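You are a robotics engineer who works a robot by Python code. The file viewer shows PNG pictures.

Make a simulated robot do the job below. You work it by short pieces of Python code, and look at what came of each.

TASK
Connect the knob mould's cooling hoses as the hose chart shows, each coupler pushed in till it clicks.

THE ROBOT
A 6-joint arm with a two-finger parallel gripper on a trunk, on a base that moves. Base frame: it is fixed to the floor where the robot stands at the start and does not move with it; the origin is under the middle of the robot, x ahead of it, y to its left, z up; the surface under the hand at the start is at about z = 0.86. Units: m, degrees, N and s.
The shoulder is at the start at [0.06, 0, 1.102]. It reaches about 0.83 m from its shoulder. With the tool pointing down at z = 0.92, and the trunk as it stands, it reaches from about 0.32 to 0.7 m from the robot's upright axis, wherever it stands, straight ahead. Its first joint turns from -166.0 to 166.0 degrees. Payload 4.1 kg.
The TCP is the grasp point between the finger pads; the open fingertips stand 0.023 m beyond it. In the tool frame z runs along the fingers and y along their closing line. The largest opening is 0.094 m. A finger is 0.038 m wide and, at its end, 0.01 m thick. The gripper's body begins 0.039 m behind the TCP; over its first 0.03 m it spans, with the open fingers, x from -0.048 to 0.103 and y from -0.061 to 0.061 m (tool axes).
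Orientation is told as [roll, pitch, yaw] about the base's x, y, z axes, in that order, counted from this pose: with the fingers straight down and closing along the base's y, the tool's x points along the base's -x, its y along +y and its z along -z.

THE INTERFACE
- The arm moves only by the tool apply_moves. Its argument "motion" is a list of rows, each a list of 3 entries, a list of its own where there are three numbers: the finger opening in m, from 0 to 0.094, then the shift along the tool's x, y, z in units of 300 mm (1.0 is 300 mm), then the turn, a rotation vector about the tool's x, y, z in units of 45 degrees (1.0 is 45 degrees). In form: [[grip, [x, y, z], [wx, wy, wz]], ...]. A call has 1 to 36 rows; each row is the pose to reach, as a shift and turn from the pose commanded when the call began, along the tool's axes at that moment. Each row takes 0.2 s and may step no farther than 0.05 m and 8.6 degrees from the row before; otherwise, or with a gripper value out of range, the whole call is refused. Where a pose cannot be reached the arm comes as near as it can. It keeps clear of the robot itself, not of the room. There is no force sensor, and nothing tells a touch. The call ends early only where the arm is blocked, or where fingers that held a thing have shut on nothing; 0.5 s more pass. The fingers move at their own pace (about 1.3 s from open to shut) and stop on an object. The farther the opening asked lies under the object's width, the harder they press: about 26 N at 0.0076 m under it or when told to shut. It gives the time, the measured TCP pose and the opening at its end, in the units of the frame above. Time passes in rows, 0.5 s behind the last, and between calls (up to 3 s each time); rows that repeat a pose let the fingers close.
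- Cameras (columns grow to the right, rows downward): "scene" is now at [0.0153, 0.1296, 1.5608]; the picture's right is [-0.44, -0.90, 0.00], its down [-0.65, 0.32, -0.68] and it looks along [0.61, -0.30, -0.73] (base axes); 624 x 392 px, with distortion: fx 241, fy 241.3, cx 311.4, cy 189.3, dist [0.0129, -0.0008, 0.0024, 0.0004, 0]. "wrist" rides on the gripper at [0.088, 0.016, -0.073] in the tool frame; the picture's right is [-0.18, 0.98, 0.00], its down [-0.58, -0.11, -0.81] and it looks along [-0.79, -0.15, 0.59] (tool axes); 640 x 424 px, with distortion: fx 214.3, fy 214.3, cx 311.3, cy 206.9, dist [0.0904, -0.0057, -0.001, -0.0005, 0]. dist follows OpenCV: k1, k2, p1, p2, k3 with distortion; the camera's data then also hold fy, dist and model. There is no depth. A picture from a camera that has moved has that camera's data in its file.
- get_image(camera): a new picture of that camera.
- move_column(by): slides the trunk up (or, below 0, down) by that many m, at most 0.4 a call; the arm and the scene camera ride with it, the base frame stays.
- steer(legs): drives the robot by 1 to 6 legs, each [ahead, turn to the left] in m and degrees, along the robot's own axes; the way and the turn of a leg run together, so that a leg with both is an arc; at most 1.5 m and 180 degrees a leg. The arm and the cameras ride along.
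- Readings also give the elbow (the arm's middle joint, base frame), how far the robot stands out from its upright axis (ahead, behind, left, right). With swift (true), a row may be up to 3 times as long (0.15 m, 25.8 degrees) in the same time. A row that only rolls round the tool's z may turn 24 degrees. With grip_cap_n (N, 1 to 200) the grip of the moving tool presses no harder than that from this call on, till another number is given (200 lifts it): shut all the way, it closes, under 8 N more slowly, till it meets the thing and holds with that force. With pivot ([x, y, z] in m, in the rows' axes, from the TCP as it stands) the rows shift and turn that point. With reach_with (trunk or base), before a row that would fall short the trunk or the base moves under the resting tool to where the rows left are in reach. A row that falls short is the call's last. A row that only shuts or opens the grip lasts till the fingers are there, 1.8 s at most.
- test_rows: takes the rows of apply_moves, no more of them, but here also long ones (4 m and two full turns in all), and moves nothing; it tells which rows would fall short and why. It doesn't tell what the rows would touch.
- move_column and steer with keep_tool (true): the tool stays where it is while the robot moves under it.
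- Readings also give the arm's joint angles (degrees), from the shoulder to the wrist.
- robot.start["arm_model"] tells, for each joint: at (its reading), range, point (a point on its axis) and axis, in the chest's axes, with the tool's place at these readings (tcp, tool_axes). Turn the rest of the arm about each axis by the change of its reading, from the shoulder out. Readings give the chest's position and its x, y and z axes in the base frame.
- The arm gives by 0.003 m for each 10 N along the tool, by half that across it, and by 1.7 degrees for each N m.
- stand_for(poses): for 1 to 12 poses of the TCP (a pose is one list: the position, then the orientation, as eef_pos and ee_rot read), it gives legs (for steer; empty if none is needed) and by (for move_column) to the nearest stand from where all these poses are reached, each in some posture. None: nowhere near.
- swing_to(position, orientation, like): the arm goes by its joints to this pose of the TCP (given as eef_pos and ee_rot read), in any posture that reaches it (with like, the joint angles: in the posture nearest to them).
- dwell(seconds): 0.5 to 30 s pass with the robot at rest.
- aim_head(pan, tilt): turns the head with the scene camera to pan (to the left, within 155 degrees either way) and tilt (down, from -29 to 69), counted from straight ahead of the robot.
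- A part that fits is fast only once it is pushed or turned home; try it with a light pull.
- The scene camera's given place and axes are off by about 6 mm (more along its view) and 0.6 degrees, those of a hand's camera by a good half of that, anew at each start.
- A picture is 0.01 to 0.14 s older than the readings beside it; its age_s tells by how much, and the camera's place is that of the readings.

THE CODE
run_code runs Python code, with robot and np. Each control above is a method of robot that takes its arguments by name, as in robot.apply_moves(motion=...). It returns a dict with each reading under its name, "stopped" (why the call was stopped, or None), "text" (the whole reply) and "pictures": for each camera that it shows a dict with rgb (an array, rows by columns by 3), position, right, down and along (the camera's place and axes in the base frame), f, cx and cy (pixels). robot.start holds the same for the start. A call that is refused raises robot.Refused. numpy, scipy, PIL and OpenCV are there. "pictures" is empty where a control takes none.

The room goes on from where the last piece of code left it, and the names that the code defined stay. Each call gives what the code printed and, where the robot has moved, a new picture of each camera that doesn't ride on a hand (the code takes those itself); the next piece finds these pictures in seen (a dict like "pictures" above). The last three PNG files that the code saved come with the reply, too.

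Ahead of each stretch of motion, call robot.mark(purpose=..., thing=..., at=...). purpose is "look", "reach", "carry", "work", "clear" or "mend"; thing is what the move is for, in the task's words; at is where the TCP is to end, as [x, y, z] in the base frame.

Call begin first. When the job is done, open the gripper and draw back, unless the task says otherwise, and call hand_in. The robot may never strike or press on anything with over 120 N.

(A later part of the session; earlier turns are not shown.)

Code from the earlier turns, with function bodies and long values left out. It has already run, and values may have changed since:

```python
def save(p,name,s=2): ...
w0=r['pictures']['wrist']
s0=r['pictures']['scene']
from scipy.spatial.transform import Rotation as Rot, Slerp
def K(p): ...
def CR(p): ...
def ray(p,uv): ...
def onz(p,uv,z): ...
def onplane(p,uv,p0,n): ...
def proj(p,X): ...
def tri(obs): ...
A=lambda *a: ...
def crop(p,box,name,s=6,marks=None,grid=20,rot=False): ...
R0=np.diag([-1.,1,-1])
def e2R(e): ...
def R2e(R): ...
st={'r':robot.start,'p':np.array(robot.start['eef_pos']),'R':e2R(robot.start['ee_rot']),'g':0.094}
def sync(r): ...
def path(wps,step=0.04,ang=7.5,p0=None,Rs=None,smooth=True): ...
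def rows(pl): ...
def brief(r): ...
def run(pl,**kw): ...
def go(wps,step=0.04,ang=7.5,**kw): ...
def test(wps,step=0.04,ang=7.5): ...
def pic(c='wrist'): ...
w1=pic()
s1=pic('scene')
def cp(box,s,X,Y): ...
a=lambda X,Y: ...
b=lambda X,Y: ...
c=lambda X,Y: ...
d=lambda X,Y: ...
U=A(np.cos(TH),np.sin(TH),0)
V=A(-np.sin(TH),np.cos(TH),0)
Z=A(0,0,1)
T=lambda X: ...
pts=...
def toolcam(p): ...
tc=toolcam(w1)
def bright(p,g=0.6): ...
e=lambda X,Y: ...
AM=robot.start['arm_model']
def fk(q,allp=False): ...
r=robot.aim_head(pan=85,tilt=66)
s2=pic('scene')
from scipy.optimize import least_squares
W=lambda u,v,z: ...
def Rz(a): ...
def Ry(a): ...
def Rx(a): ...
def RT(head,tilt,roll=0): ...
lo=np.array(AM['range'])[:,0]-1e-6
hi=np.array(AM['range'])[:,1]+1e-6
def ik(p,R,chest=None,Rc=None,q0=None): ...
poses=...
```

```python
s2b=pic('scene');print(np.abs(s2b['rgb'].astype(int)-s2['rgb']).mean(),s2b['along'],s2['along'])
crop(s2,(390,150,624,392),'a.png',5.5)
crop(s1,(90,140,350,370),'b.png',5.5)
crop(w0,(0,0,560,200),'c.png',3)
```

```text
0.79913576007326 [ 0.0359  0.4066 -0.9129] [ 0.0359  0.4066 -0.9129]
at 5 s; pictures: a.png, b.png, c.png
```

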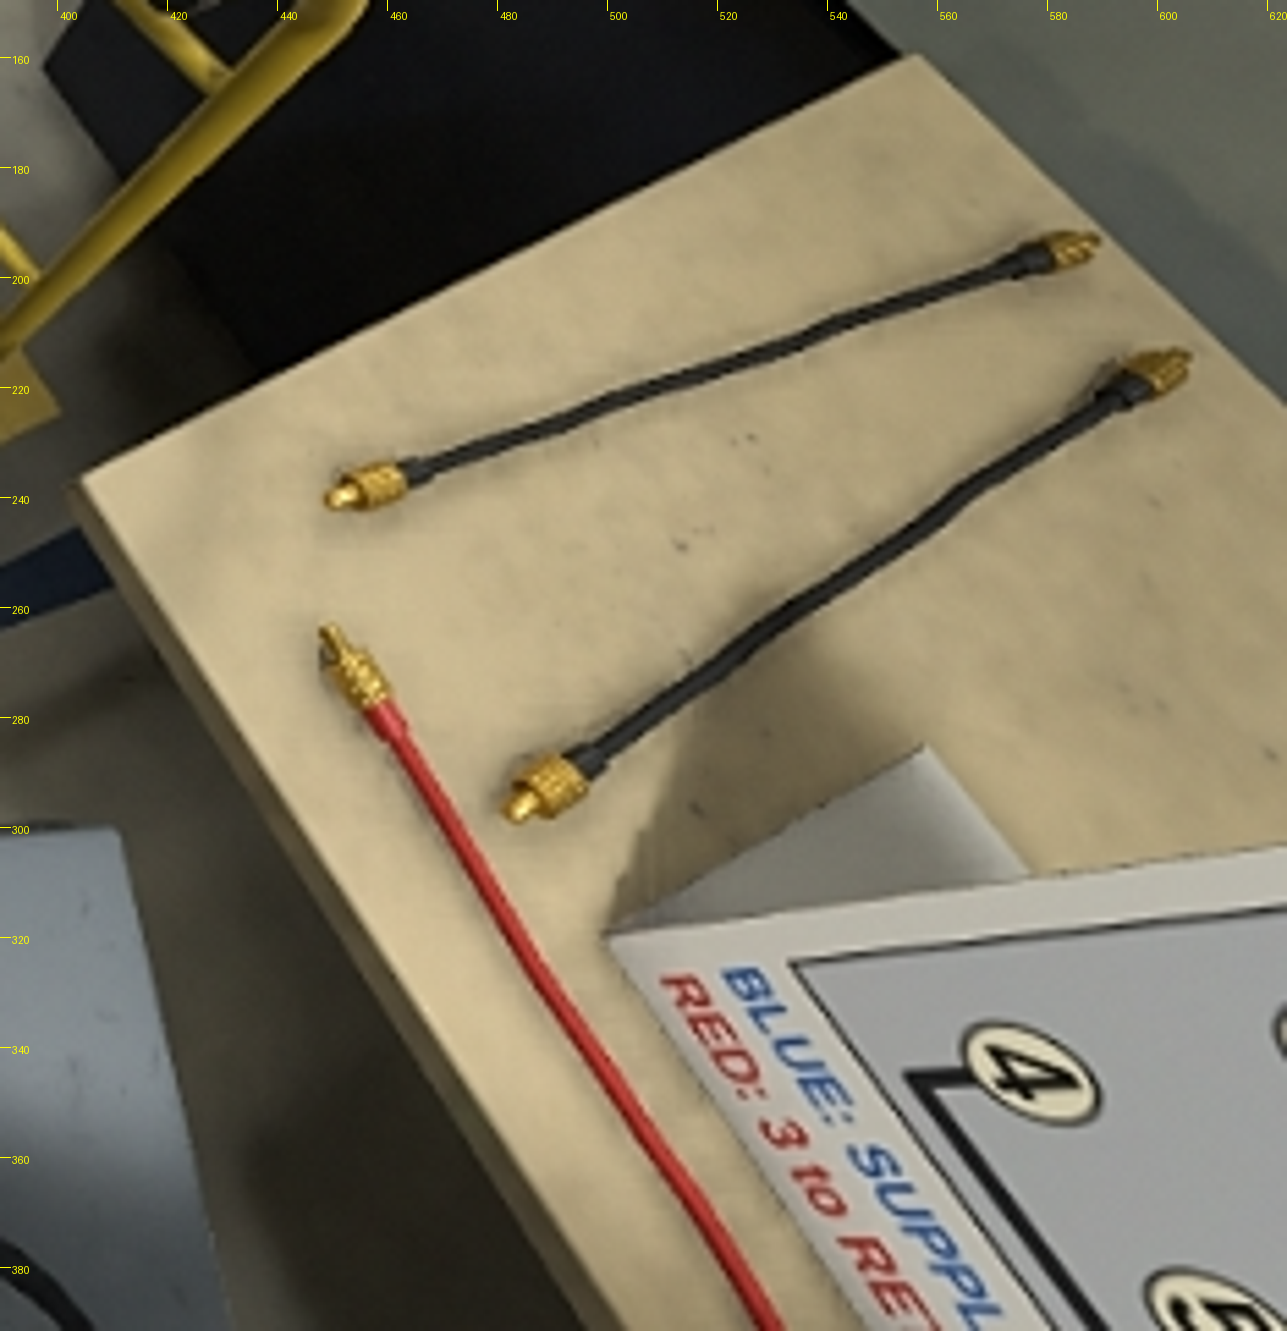

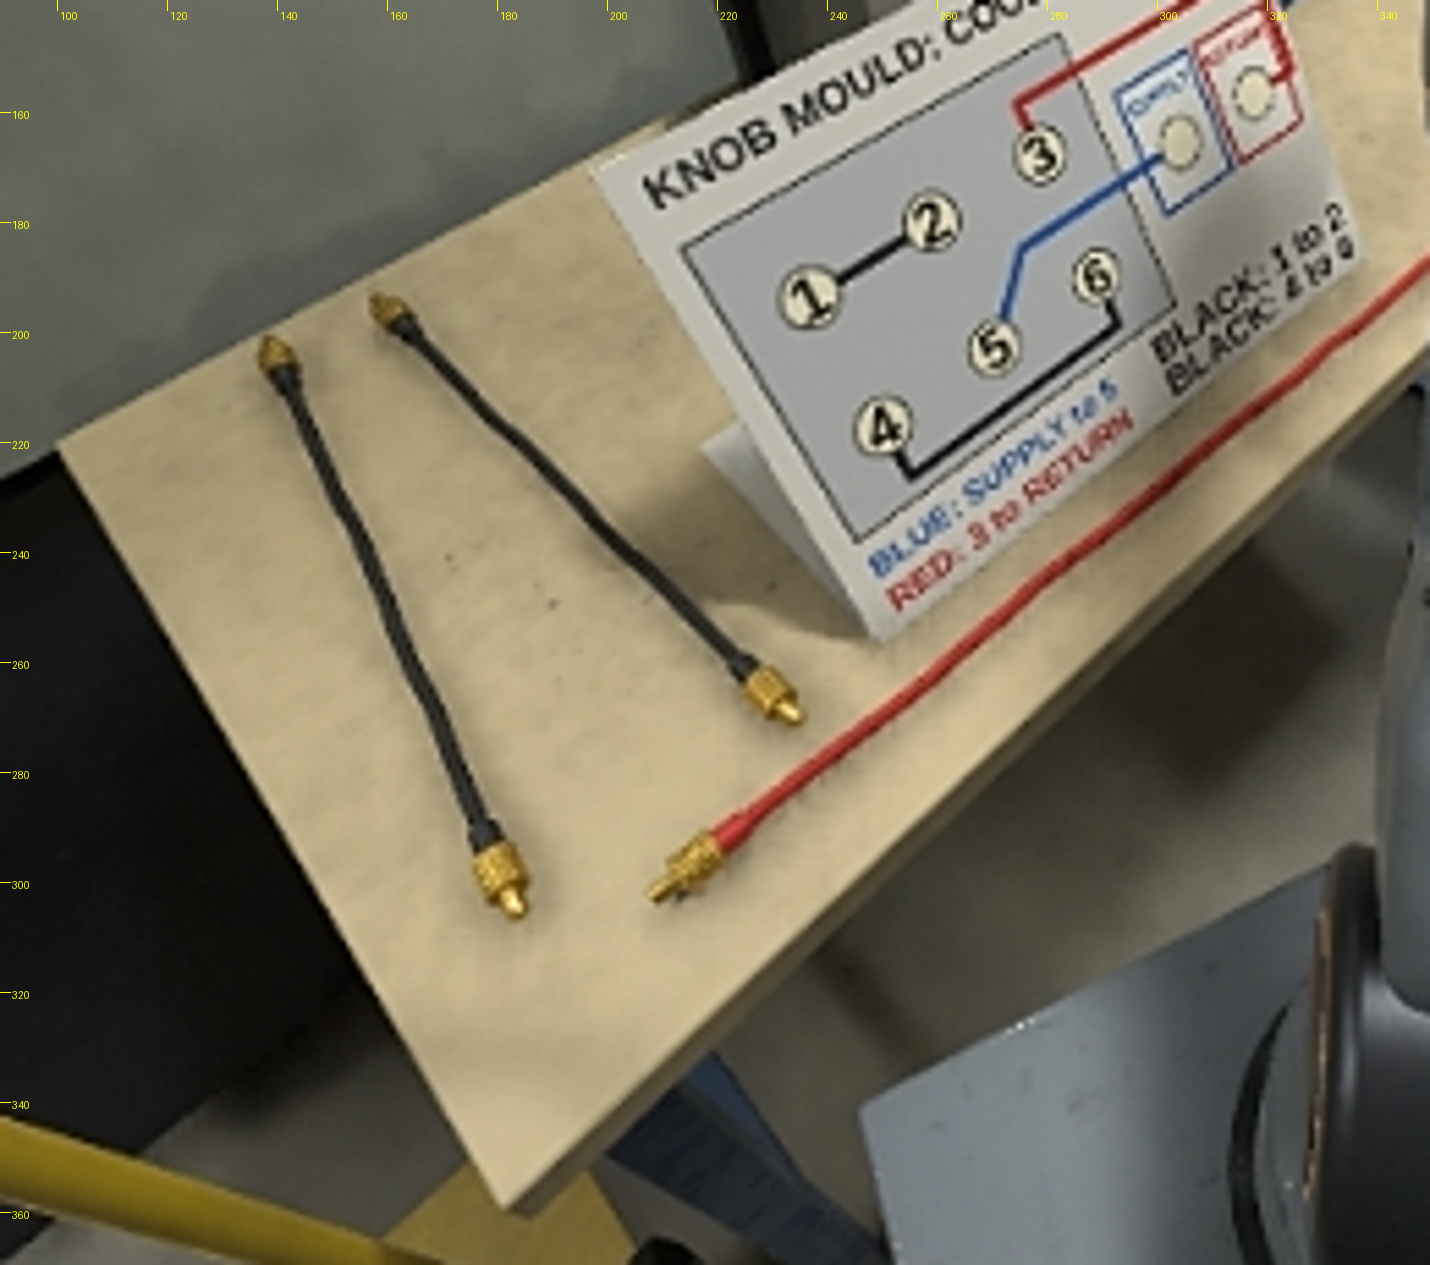

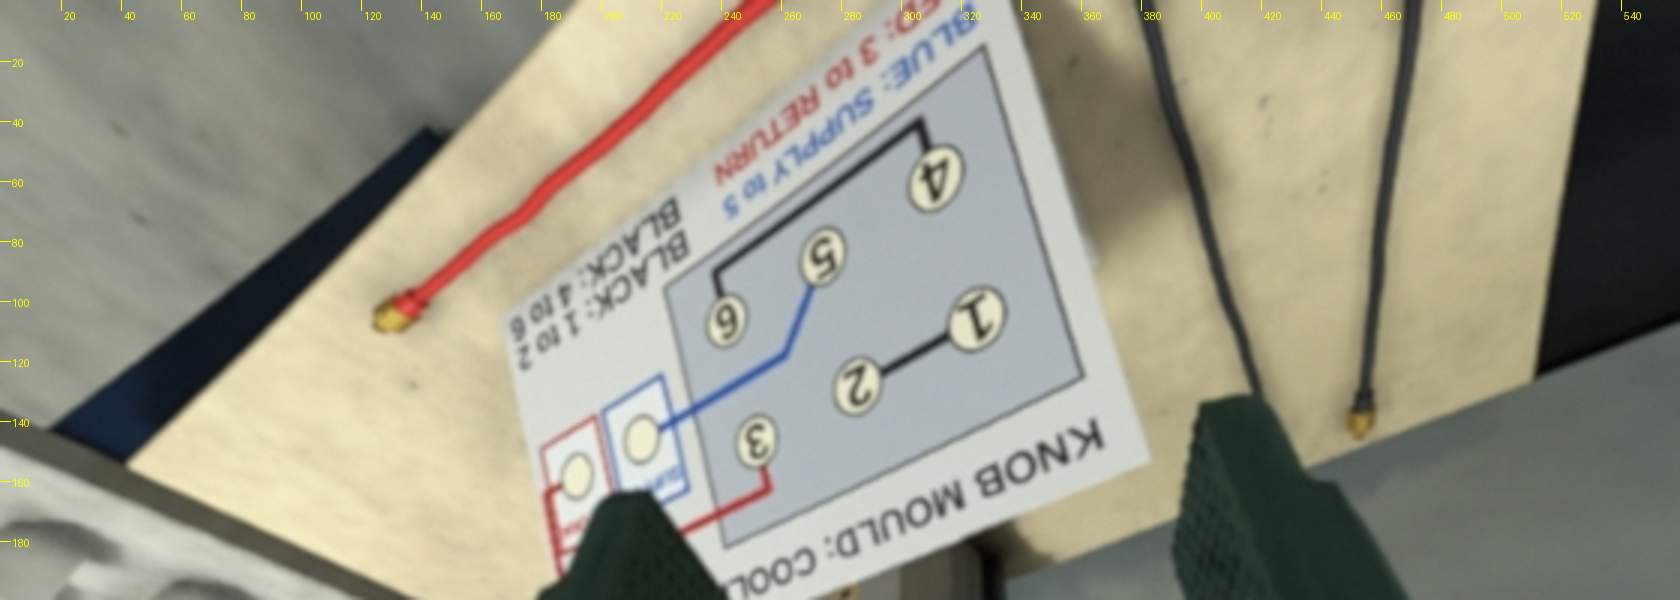

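```python
f2=lambda X,Y:(s2,cp((390,150),5.5,X,Y)); f1=lambda X,Y:(s1,cp((90,140),5.5,X,Y)); g0=lambda X,Y:(w0,cp((0,0),3,X,Y))
OBS={k:list(v) for k,v in pts.items() if k!='blue coupler'}
OBS.update({'t NL':[f2(80,480),f1(505,1210)],'t FL':[f2(917,53),f1(55,442),g0(1533,381)],'t dot':[f2(681,545),f1(552,604),g0(1263,101)],'t dot2':[f2(696,807),f1(772,584),g0(1074,61)],
'foot':[f2(925,744),f1(698,446),g0(1099,264)],'chart BL':[f2(607,938),f1(879,642)],'box BL':[f2(790,963),f1(857,541),g0(985,45)],'c4':[f2(1031,1073),f1(884,427),g0(936,178)],'line4':[f2(912,1078),f1(912,474),g0(920,121)],
'box TL':[f1(683,248),g0(1083,376)],'chart TL':[f1(589,173),g0(1151,461)],'c6':[f1(1096,275),g0(726,321)],'c1':[f1(810,297),g0(977,319)],'cS':[f1(1179,143),g0(641,439)],'cR':[f1(1254,93),g0(577,476),(w1,(905/2.5-.5,44/2.5-.5))],'plate':[f2(119,828),f1(859,1110)],'chart BR':[f1(1365,258),g0(502,316)]})
CAL={'scene':np.zeros(6),'wrist':np.zeros(6)}
kind=lambda p:'scene' if p['f']>230 else 'wrist'
def adj(p,x,dw=None):
    q=dict(p);C=CR(p);u_,_,v_=np.linalg.svd(C);C=u_@v_
    q['position']=np.array(p['position'])+C@x[:3];C=C@Rot.from_rotvec(x[3:]).as_matrix()
    if dw is not None: q['position']=q['position']+dw[:3];C=Rot.from_rotvec(dw[3:]).as_matrix()@C
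    q['right'],q['down'],q['along']=C.T;return q
def cal(p): return adj(p,CAL[kind(p)])
def bundle(OBS,ontable=lambda n:n.startswith('t '),verbose=True):
    names=list(OBS);pics=[];idx={}
    for n in names:
        for p,uv in OBS[n]:
            if id(p) not in idx: idx[id(p)]=len(pics);pics.append(p)
    X0=np.array([tri([(cal(p),uv) for p,uv in OBS[n]])[0] for n in names])
    per=[([i for i,n in enumerate(names) for p,uv in OBS[n] if p is q],np.array([uv for n in names for p,uv in OBS[n] if p is q])) for q in pics]
    tb=[i for i,n in enumerate(names) if ontable(n)];m=len(pics)
    sg=np.r_[[.005,.005,.008],[.008]*3,[.003,.003,.004],[.005]*3,.006,np.tile([.0007]*3+[.0015]*3,m)]
    def f(x):
        X=x[13+6*m:].reshape(-1,3);res=[x[:13+6*m]/sg,(X[tb,2]-.86-x[12])/.0003]
        for j,p in enumerate(pics):
            q=adj(p,x[:6] if kind(p)=='scene' else x[6:12],x[13+6*j:19+6*j]);res.append(((proj(q,X[per[j][0]])-per[j][1])/.4).ravel())
        return np.concatenate(res)
    s=least_squares(f,np.r_[np.zeros(13+6*m),X0.ravel()],loss='soft_l1',f_scale=2.5,x_scale=.01)
    x=s.x;sd=np.sqrt(np.diag(np.linalg.inv(s.jac.T@s.jac)))
    CAL['scene']=x[:6];CAL['wrist']=x[6:12]
    print('scene',x[:3],np.degrees(x[3:6]),'+-',sd[:3],np.degrees(sd[3:6]));print('wrist',x[6:9],np.degrees(x[9:12]),'+-',sd[6:9],np.degrees(sd[9:12]));print('table',.86+x[12],sd[12],'rms px',.4*np.sqrt(np.mean(s.fun[13+6*m+len(tb):]**2)))
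    X=x[13+6*m:].reshape(-1,3)
    if verbose:
        for n,Xi in zip(names,X):print('  ',n,T(Xi))
    return dict(zip(names,X)),.86+x[12]
PT,zt=bundle(OBS)
```

```text
scene [0.0062 0.0003 0.0015] [-0.7642  0.283  -0.5355] +- [0.0014 0.0026 0.0027] [0.1707 0.1289 0.1527]
wrist [ 0.0029 -0.0011 -0.0012] [0.0845 0.2671 0.2425] +- [0.0017 0.0024 0.0024] [0.2045 0.1651 0.1418]
table 0.864415271876418 0.004176097966500283 rms px 0.13831303030113531
   mould TL [ 0.7006 -0.2541  1.0648]
   mould TR [ 0.6989 -0.5299  1.0665]
   bolt near [ 0.7633 -0.3926  1.0749]
   bolt far [ 0.8191 -0.3927  1.0752]
   plate TR [ 0.8863 -0.5531  1.0631]
   supply [ 0.7018 -0.6568  0.9646]
   return [ 0.7032 -0.7325  0.9633]
   chart TR [ 0.5715 -0.4428  1.1293]
   blue TL [ 0.7013 -0.6243  1.0231]
   red TR [ 0.6862 -0.7434  1.0335]
   red BR [ 0.7028 -0.768   0.8673]
   redline corner [ 0.5352 -0.2378  1.0663]
   redline2 [ 0.5322 -0.435   1.0651]
   box corner [ 0.5453 -0.2816  1.0861]
   t NL [0.338  0.2471 0.8644]
   t FL [0.9185 0.248  0.8644]
   t dot [0.5883 0.0924 0.8644]
   t dot2 [0.5068 0.0007 0.8644]
   foot [ 0.622  -0.0233  0.8663]
   chart BL [ 0.4277 -0.0187  0.8732]
   box BL [ 0.4578 -0.0372  0.9237]
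   c4 [ 0.4791 -0.0803  0.9671]
   line4 [ 0.4629 -0.0805  0.9343]
   box TL [ 0.5486 -0.0391  1.0884]
   chart TL [ 0.5821 -0.023   1.1275]
   c6 [ 0.4752 -0.2355  0.9684]
   c1 [ 0.5207 -0.0807  1.0401]
   cS [ 0.4935 -0.3268  1.0046]
   cR [ 0.4935 -0.3963  1.0019]
   plate [0.2341 0.1215 0.9466]
   chart BR [ 0.4179 -0.4368  0.8705]
at 5 s; pictures: none, as the robot has not moved
```

```python
robot.mark(purpose='reach',thing='blue hose',at=W(.68,-.59,1.27).tolist())
r=robot.aim_head(pan=-18,tilt=56)
r=robot.steer(legs=[[0,-69],[0.22,0],[0.157,90]]);sync(r);print(r['text'])
print(T(np.array(r['chest position'])))
s3=pic('scene');w2=pic();save(s3,'a.png',2.5);save(w2,'b.png',2.5)
```

```text
time: 15.9
eef_pos: [0.8198, -0.3423, 1.2703]
ee_rot: [0.0, -12.0, 31.5]
grip_width: 0.0942
joint angles: [31.6, 35.9, 0.0, 41.4, 8.4, 93.8, -42.6]
elbow: [0.4738, -0.2936, 1.333]
trunk travel left (down, up): [-0.532, 0.058]
robot x, y, heading: [0.2107, -0.2666, 19.4]
stands out: [0.59, 0.256, 0.273, 0.338]
chest position: [0.2089, -0.2682, 1.1023]
chest axes: [[0.9437, 0.3309, 0.0], [-0.3309, 0.9437, 0.0], [0.0, 0.0, 1.0]]
head pan, tilt: [-18.0, 56.0]
[ 0.0989 -0.3252  1.1023]
at 16 s; pictures: scene, a.png, b.png
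```

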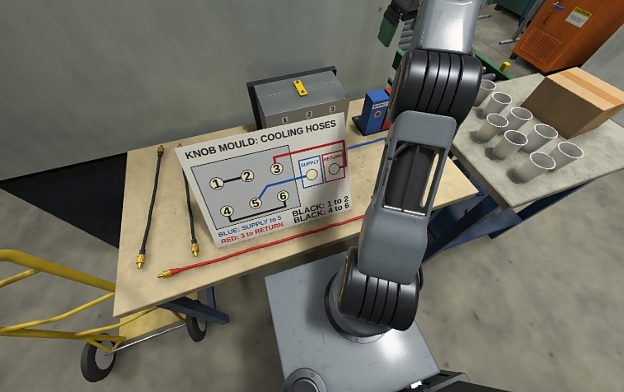

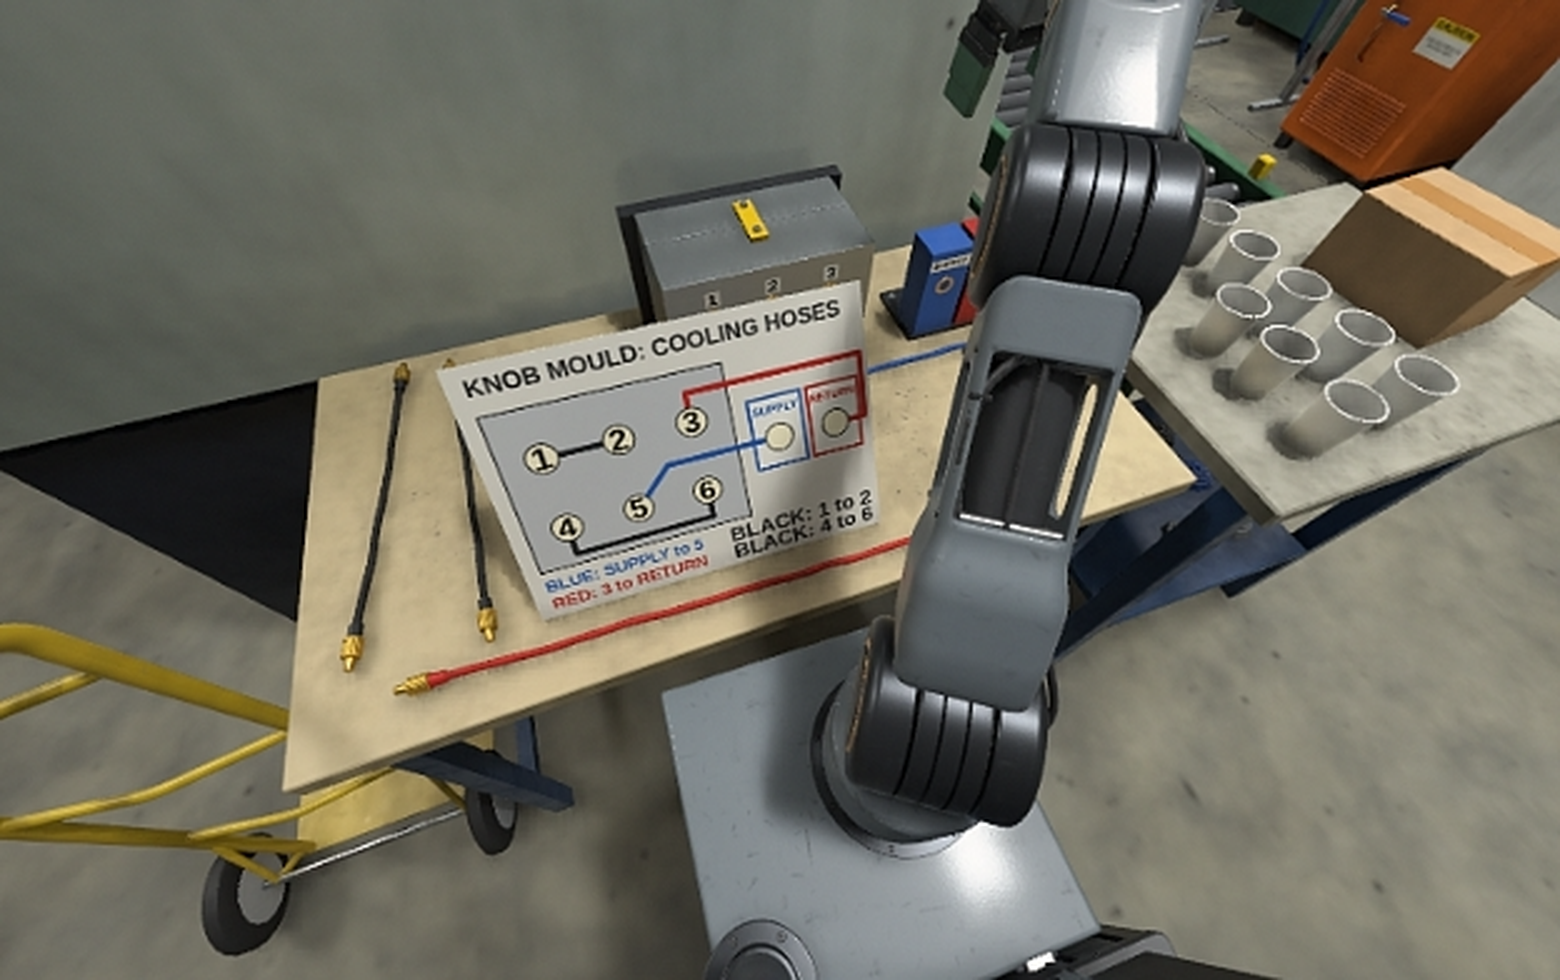

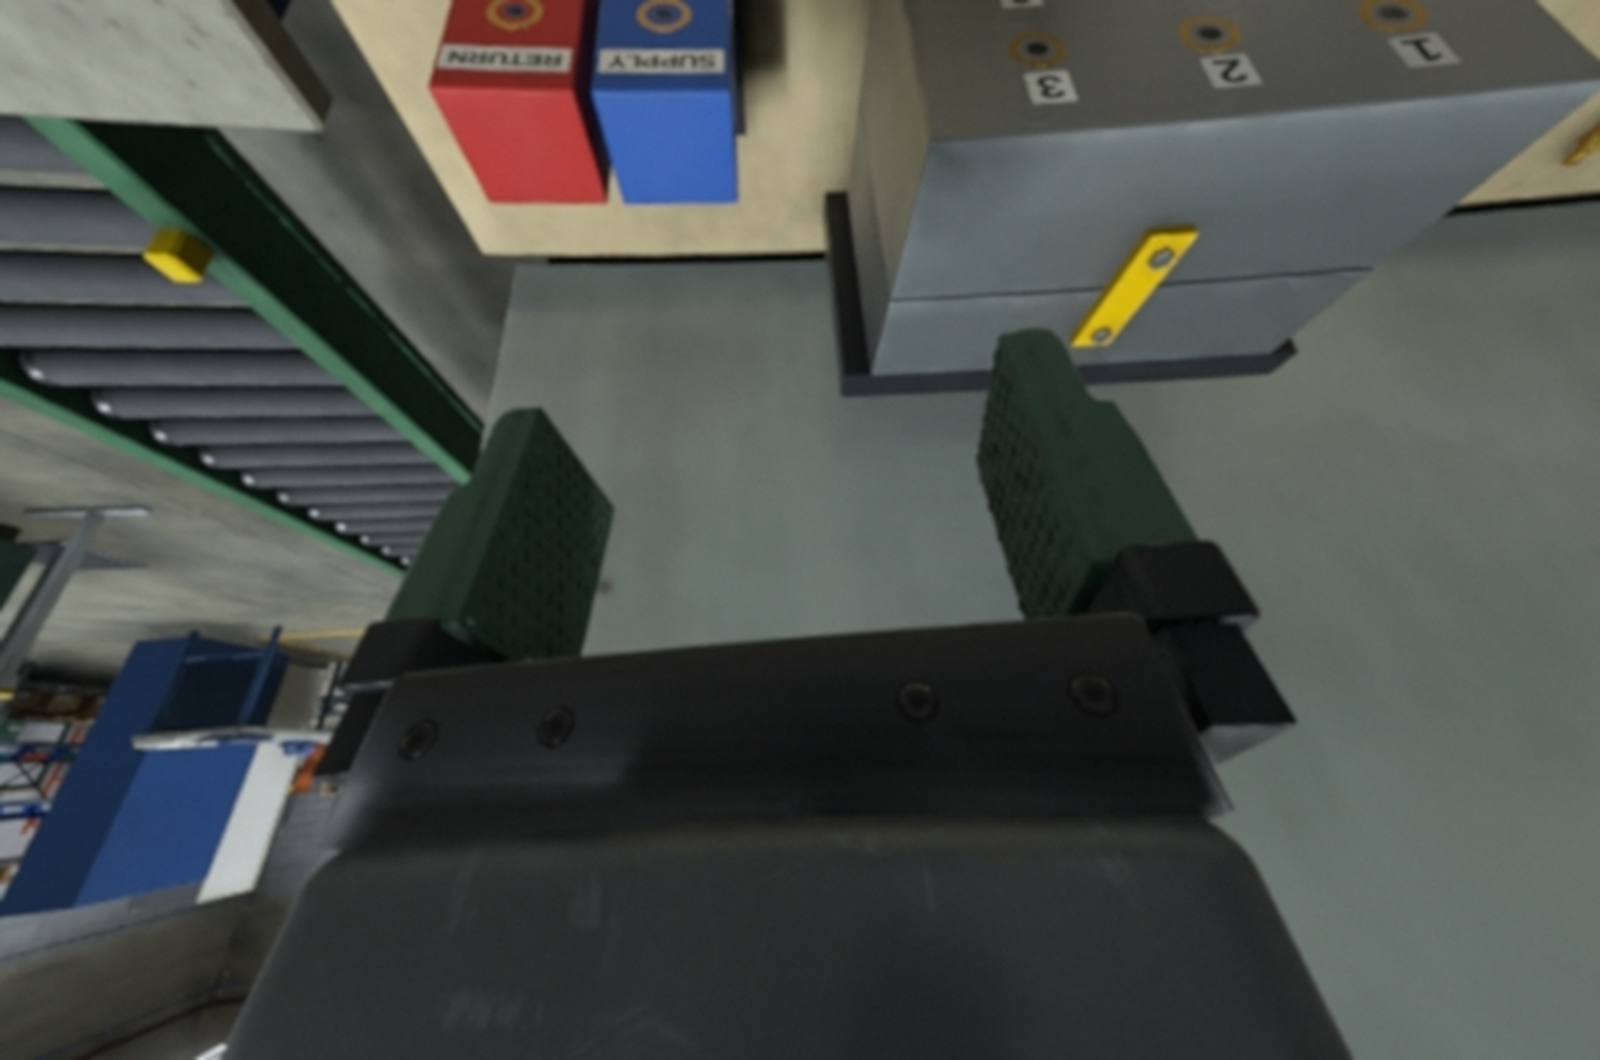

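```python
P=np.array(list(PT.values()))
crop(w2,(160,0,400,170),'a.png',6.5,marks=proj(cal(w2),P[:10]))
crop(w2,(400,0,640,170),'b.png',6.5,marks=proj(cal(w2),P[:10]))
crop(s3,(100,55,400,325),'c.png',5,marks=proj(cal(s3),P))
```

```text
at 16 s; pictures: a.png, b.png, c.png
```

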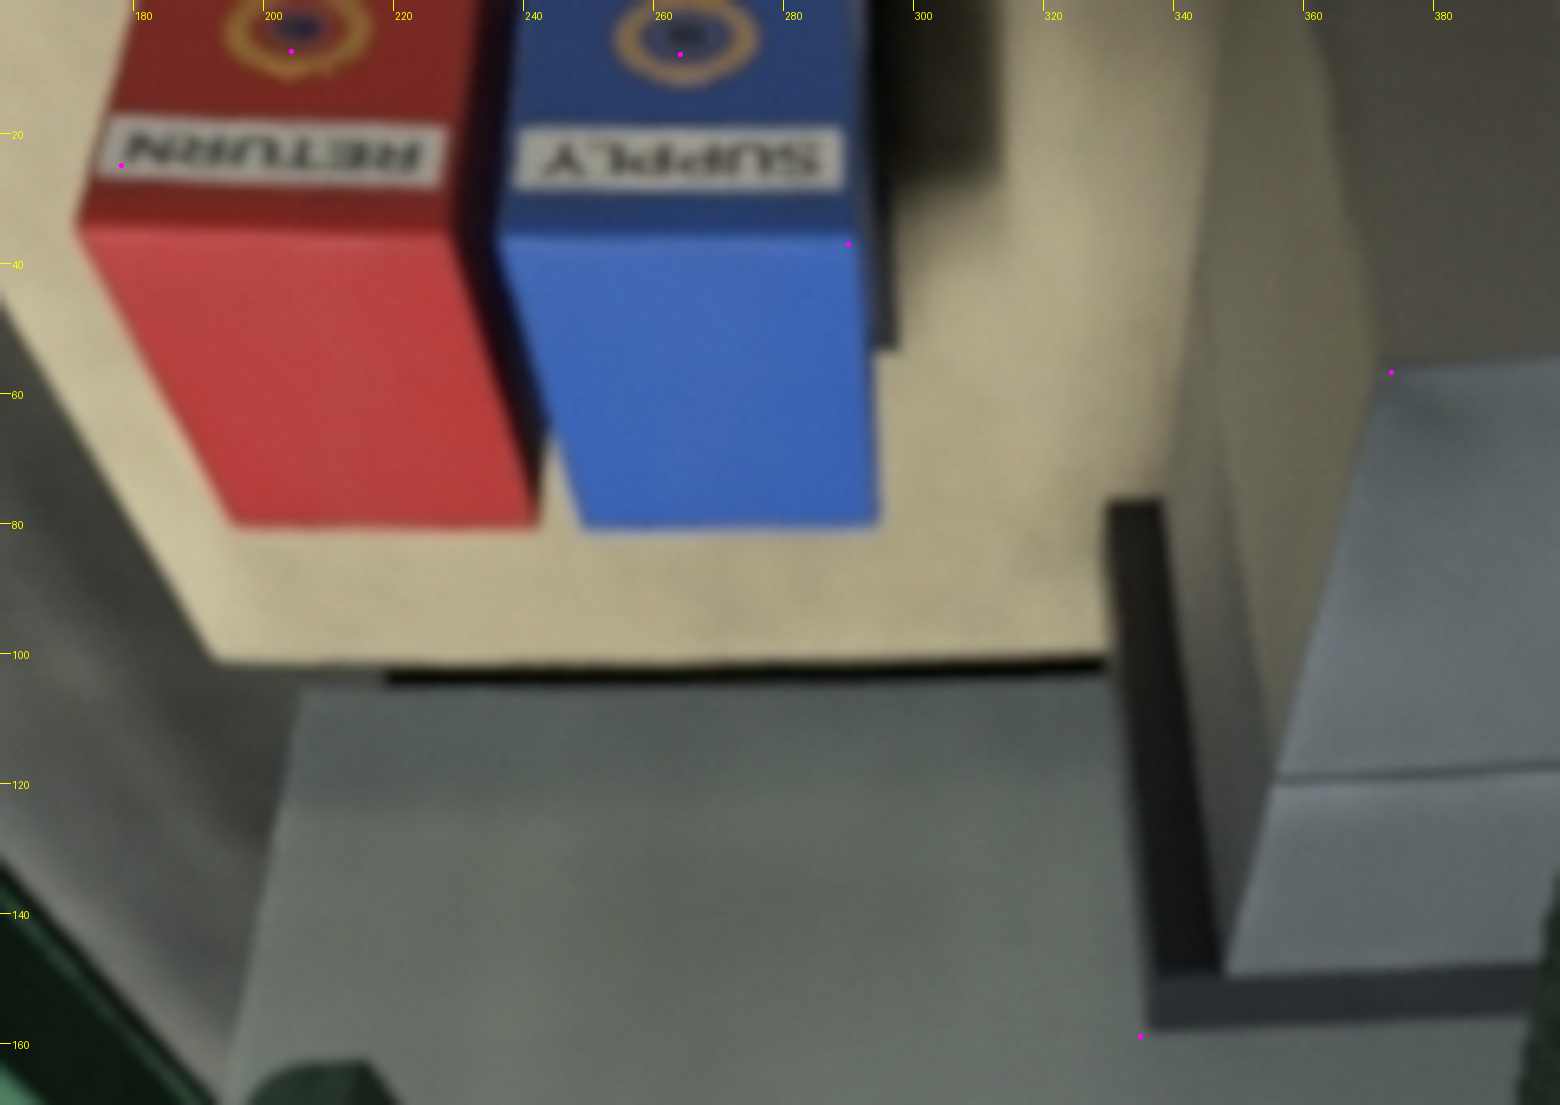

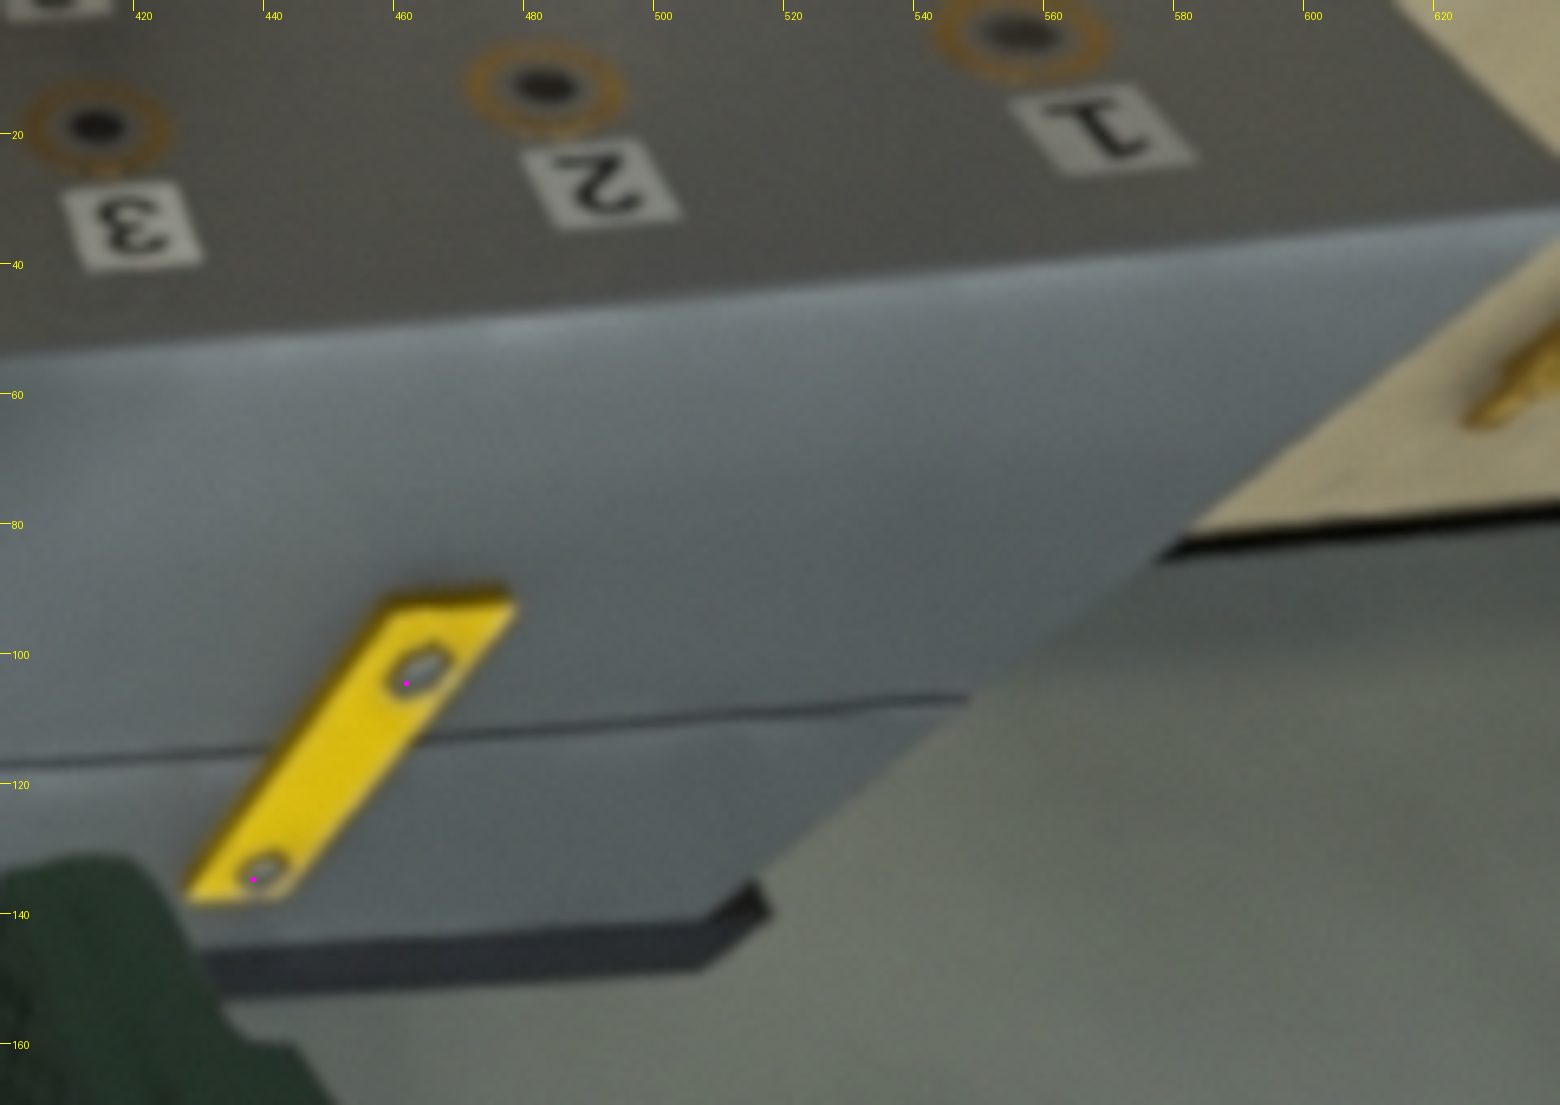

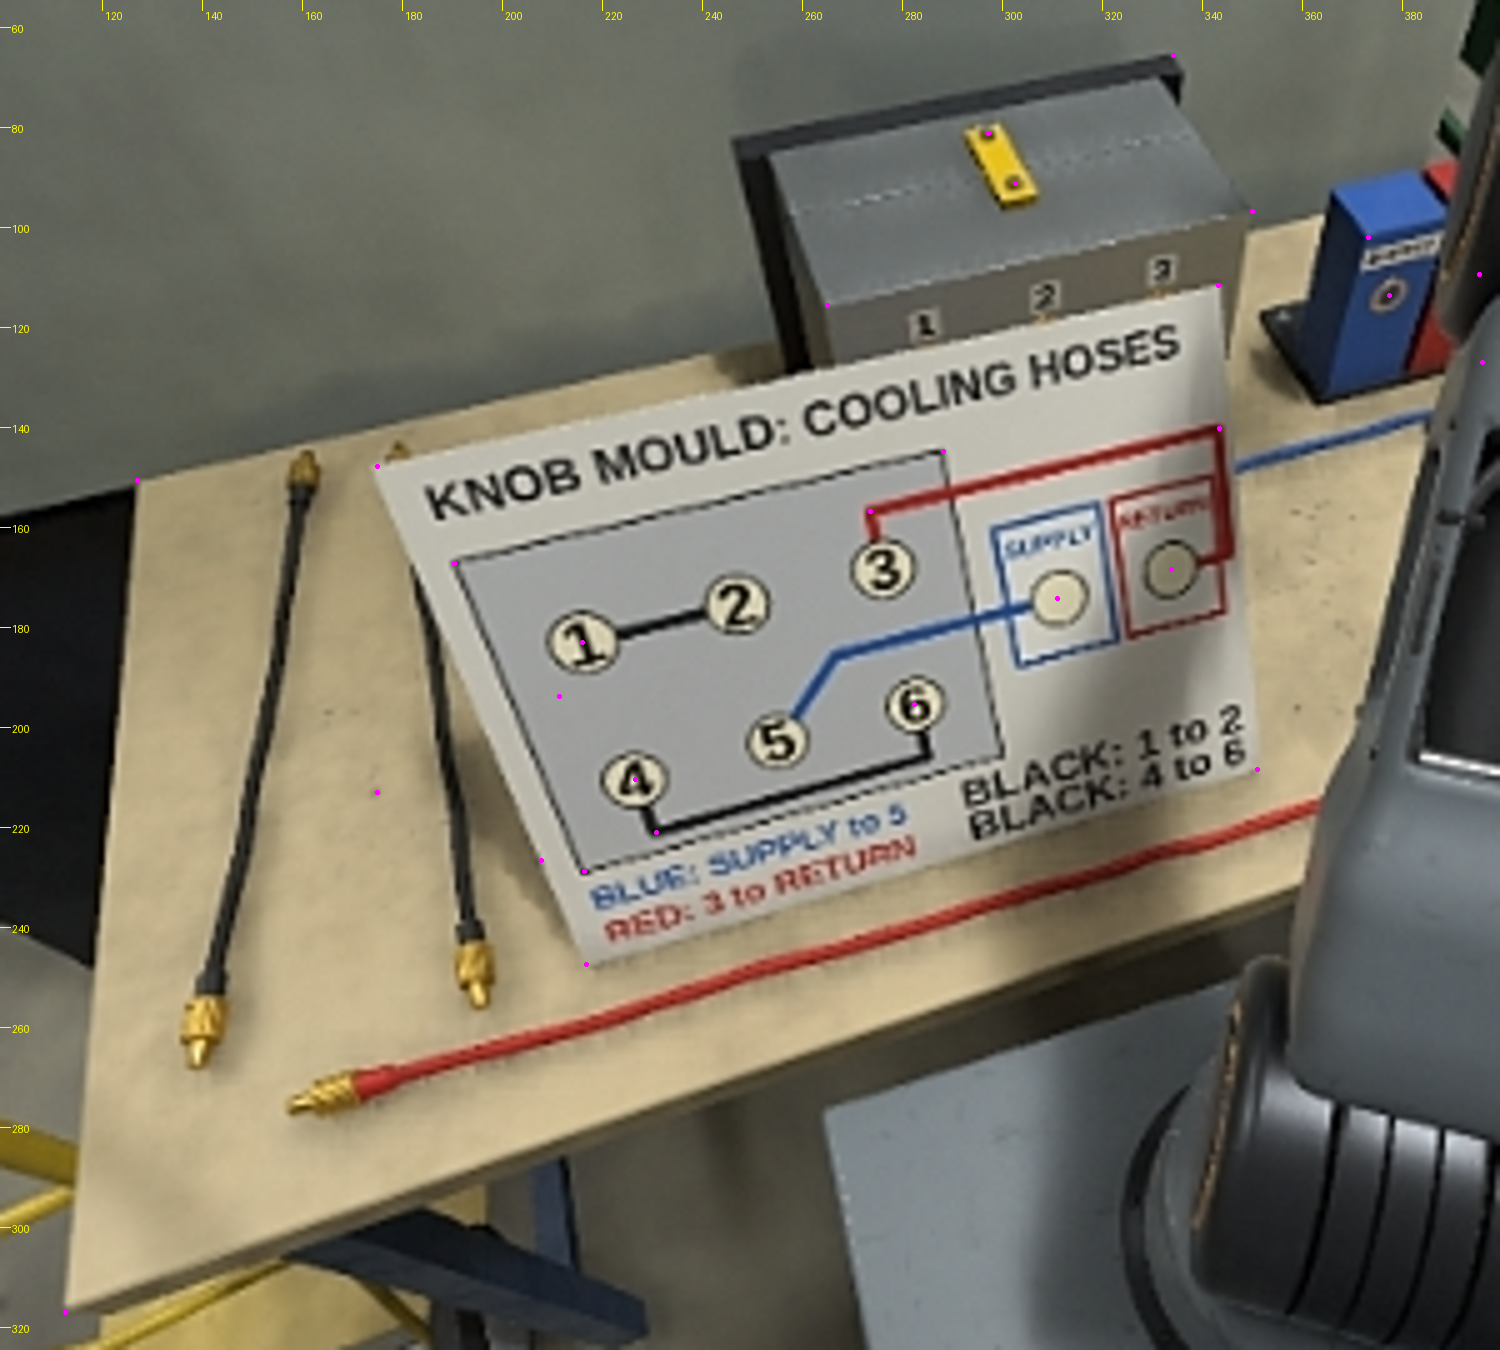

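```python
h1=lambda X,Y:(w2,cp((160,0),6.5,X,Y));h2=lambda X,Y:(w2,cp((400,0),6.5,X,Y));f3=lambda X,Y:(s3,cp((100,55),5,X,Y))
def add(D):
    for k,v in D.items(): OBS.setdefault(k,[]).extend(v)
OBS['red TR']=[a(1285,153)];OBS['mould TR']=[a(972,240)]
add({'supply':[h1(686,35),f3(1388,294)],'return':[h1(297,27)],'blue TL':[h1(858,233),f3(1367,237)],'red TR':[h1(75,226)],'mould TR':[h1(1381,364),f3(1251,211)],'plate TR':[h1(1148,1033),f3(1172,55)],'bolt near':[h2(420,670),f3(1014,183)],'bolt far':[h2(264,872),f3(987,133)],'mould TL':[f3(827,305)],
'p3':[h2(97,126),b(1371,500)],'p2':[h2(546,87),d(355,427)],'p1':[h2(1022,34),d(553,343)],'l3':[h2(132,225),b(1385,598),f3(1162,269)],'l2':[h2(601,183),d(342,503),f3(1045,297)],'l1':[h2(1102,129),d(548,422),f3(925,325)],
'blue TLb':[h1(880,529),b(910,807),a(1025,203),f3(1330,186)],'blue TRb':[h1(583,532),f3(1415,171),b(703,858)],'red TRb':[h1(233,528),b(497,903),a(1208,112)],'blue TR':[h1(496,235),b(602,755),a(1188,208)],'plate TL':[h2(703,970),f3(731,140),a(160,343),d(1070,692)],
't NL':[f3(65,1312)],'t FL':[f3(136,480)],'chart TL':[f3(375,466)],'chart TR':[f3(1219,284)],'box TL':[f3(454,563)],'box BL':[f3(584,873)],'box corner':[f3(943,451)],'cS':[f3(1058,597)],'cR':[f3(1171,569)],'c4':[f3(635,779)],'c1':[f3(582,642)],'c6':[f3(915,703)],'redline corner':[f3(870,511)],'redline2':[f3(1218,429)]})
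PT,zt=bundle(OBS)
print('FR',T(onz(cal(w2),h1(215,662)[1],zt)),'NR',T(onz(cal(s3),A(1198,482)/2.5-.5,zt)))
for x in [(95,375),(160,360),(188,352),(250,335),(600,205),(1200,0)]: print('blue',T(onz(cal(w1),b(*x)[1],zt+.011)))
for x in [(1127,158),(1355,85),(835,250),(413,386)]: print('bottom',T(onz(cal(w1),b(*x)[1],zt)))
print('p6',T(onplane(cal(w1),b(1346,267)[1],PT['p3'],U)))
print('redR',T(onz(cal(w0),g0(395,314)[1],zt+.011)))
print('nb table',T(tri([(cal(w2),A(322,131)/2.5),(cal(s1),a(1290,248)[1])])[0]))
```

```text
scene [0.0061 0.0001 0.0019] [-0.7913  0.3394 -0.4781] +- [0.0012 0.0022 0.0024] [0.1319 0.0925 0.1032]
wrist [ 0.0022 -0.001  -0.0009] [0.0885 0.2589 0.3374] +- [0.0013 0.0022 0.002 ] [0.1522 0.1265 0.1145]
table 0.8643547854367926 0.002899332979877571 rms px 0.15258975839387814
   mould TL [ 0.6996 -0.2546  1.0653]
   mould TR [ 0.6997 -0.5319  1.0646]
   bolt near [ 0.7612 -0.3926  1.0756]
   bolt far [ 0.8174 -0.3926  1.076 ]
   plate TR [ 0.8836 -0.5521  1.0643]
   supply [ 0.6985 -0.6551  0.967 ]
   return [ 0.6985 -0.7289  0.9667]
   chart TR [ 0.5701 -0.443   1.13  ]
   blue TL [ 0.6993 -0.6229  1.0245]
   red TR [ 0.7005 -0.7614  1.0236]
   red BR [ 0.6998 -0.7652  0.87  ]
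   redline corner [ 0.5347 -0.2382  1.0667]
   redline2 [ 0.5319 -0.4351  1.0649]
   box corner [ 0.5447 -0.2821  1.0864]
   t NL [0.3385 0.2465 0.8643]
   t FL [0.919  0.247  0.8644]
   t dot [0.5885 0.0916 0.8643]
   t dot2 [0.5069 0.     0.8644]
   foot [ 0.622  -0.0241  0.8664]
   chart BL [ 0.428  -0.0194  0.8727]
   box BL [ 0.4578 -0.0378  0.9235]
   c4 [ 0.4791 -0.081   0.9669]
   line4 [ 0.4629 -0.0811  0.9342]
   box TL [ 0.549  -0.0399  1.088 ]
   chart TL [ 0.5808 -0.0236  1.1288]
   c6 [ 0.4753 -0.2365  0.9677]
   c1 [ 0.5206 -0.0813  1.0402]
   cS [ 0.4937 -0.3282  1.0037]
   cR [ 0.493  -0.3965  1.0022]
   plate [0.2347 0.1211 0.9454]
   chart BR [ 0.4176 -0.4373  0.8702]
   p3 [ 0.6988 -0.473   1.006 ]
   p2 [ 0.6987 -0.3933  1.007 ]
   p1 [ 0.6987 -0.3136  1.0067]
   l3 [ 0.6988 -0.4726  1.0352]
   l2 [ 0.6986 -0.393   1.0356]
   l1 [ 0.6988 -0.3131  1.0354]
   blue TLb [ 0.7527 -0.6226  1.0267]
   blue TRb [ 0.7513 -0.6872  1.028 ]
   red TRb [ 0.7516 -0.76    1.0274]
   blue TR [ 0.7012 -0.689   1.0218]
   plate TL [ 0.8824 -0.2335  1.0648]
FR [ 0.9189 -0.8722  0.8644] NR [ 0.3365 -0.8711  0.8644]
blue [ 0.6598 -0.8448  0.8754]
blue [ 0.6613 -0.8229  0.8754]
blue [ 0.6615 -0.8131  0.8754]
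blue [ 0.6622 -0.7918  0.8754]
blue [ 0.657  -0.6705  0.8754]
blue [ 0.6577 -0.496   0.8754]
bottom [ 0.7037 -0.5313  0.8644]
bottom [ 0.705  -0.4659  0.8644]
bottom [ 0.7025 -0.6222  0.8644]
bottom [ 0.704  -0.7699  0.8644]
p6 [ 0.6988 -0.4729  0.9321]
redR [ 0.3785 -0.5004  0.8754]
nb table [ 0.8237 -0.9427  0.8517]
at 16 s; pictures: none, as the robot has not moved
```

```python
for p in (s0,w0): p['tcp']=A(0.4175,0.1012,1.3016);p['R']=e2R([0,0,0])
ts=toolcam(cal(s0));tw=toolcam(cal(w0))
aa=lambda X,Y:(tw,cp((120,110),3.7,X,Y));bb=lambda X,Y:(ts,cp((160,40),8,X,Y))
for n,o in [('screw+',[aa(1173,620),bb(250,628)]),('screw-',[aa(173,685),bb(655,538)]),('screw- in',[aa(378,668),bb(572,553)]),('rail+',[aa(1243,505),bb(222,672)]),('box+',[(tw,A(1235,830)/2.5),bb(195,585)]),('tip+',[aa(1038,90),bb(320,908)]),('tip-',[aa(355,202),bb(752,790)])]:
    print(n,tri(o))
for y in (.045,.05,.055):print(y,onplane(*bb(130,425),A(0,y,0),A(0,1,0)),onplane(*bb(97,303),A(0,y,0),A(0,1,0)),onplane(*bb(195,585),A(0,y,0),A(0,1,0)))
for uv in [(1038,90),(1003,270)]: print(onplane(*aa(*uv),A(0,.047,0),A(0,1,0)))
for uv in [(355,202),(463,345)]: print(onplane(*aa(*uv),A(0,-.047,0),A(0,1,0)))
for bu in (.099,.13):
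  for n,(p,R) in {'blueR':(W(.642,-.808,.895),RT(-92,17,-5)),'blk1':(W(.475,.18,.895),RT(172,17))}.items(): print(bu,n,*ik(p,R,W(bu,-.326,1.102),Rz(19.4)),T(R[:,2]))
```

```text
screw+ (array([ 0.0215,  0.0424, -0.0533]), [0.0002, 0.0002])
screw- (array([ 0.0265, -0.037 , -0.0556]), [0.0011, 0.0011])
screw- in (array([ 0.0243, -0.0205, -0.0551]), [0.0011, 0.0011])
rail+ (array([ 0.0214,  0.0503, -0.045 ]), [0.0007, 0.0007])
box+ (array([ 0.0256,  0.0481, -0.0664]), [0.0001, 0.0001])
tip+ (array([0.0179, 0.0502, 0.0158]), [0.0006, 0.0006])
tip- (array([ 0.017 , -0.0472,  0.0153]), [0.0007, 0.0007])
0.045 [ 0.0672  0.045  -0.1147] [ 0.0277  0.045  -0.1183] [ 0.072   0.045  -0.0898]
0.05 [-0.0072  0.05   -0.0831] [-0.0554  0.05   -0.0875] [-0.0014  0.05   -0.0527]
0.055 [-0.0816  0.055  -0.0515] [-0.1385  0.055  -0.0567] [-0.0747  0.055  -0.0156]
[0.0244 0.047  0.0081]
[-0.0083  0.047   0.0092]
[ 0.0171 -0.047   0.0161]
[-0.019  -0.047   0.0166]
0.099 blueR [ 39.1  80.9   0.   24.1 -17.6  67.5  56.1] 0.037 [-0.0935 -0.2893 -0.9527]
0.099 blk1 [ -55.3   68.4    0.    48.3   15.7   72.2 -124.3] 0.0 [-0.2895  0.0407 -0.9563]
0.13 blueR [ 40.9  73.2   0.   39.  -18.3  61.4  56.7] 0.002 [-0.0935 -0.2893 -0.9527]
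0.13 blk1 [ -57.7   63.8    0.    57.4   16.6   67.3 -123.5] 0.0 [-0.2895  0.0407 -0.9563]
at 16 s; pictures: none, as the robot has not moved
```

```python
robot.mark(purpose='reach',thing='blue hose coupler',at=W(.647,-.808,.896).tolist())
r=robot.steer(legs=[[0.034,1.6]]);sync(r);print(r['stopped'],r['robot x, y, heading'],T(np.array(r['chest position'])))
wp=[(W(.625,-.76,1.10),RT(-75,17,-3),.06),(W(.637,-.80,0.99),RT(-90,17,-4),.06)]
test(wp)
```

```text
None [0.2427, -0.2558, 20.7] [ 0.134  -0.326   1.1021]
every row is in reach
at 17 s; pictures: scene
```

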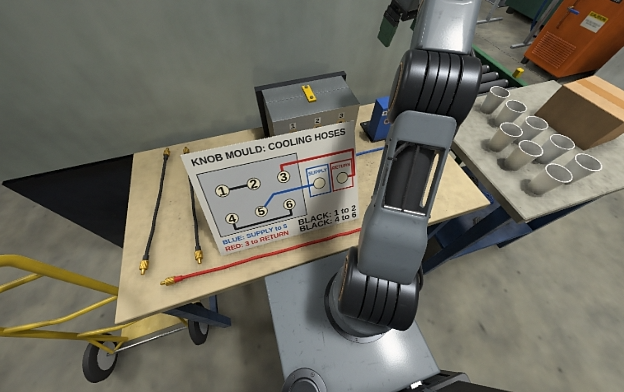

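```python
r=go(wp)
w3=pic();save(w3,'a.png',2.5);print(T(np.array(r['eef_pos'])))
```

```text
t 21.0 pos [0.8815, -0.5159, 0.99] rot [-4.3, -17.2, -67.9] grip 0.0599 q [42.5, 59.8, 0.0, 48.1, -17.0, 64.1, 53.4] stop None
  err [0.0001 0.0027 0.    ] [-0.27  0.01 -0.16]
[ 0.6381 -0.7975  0.99  ]
at 21 s; pictures: scene, a.png
```

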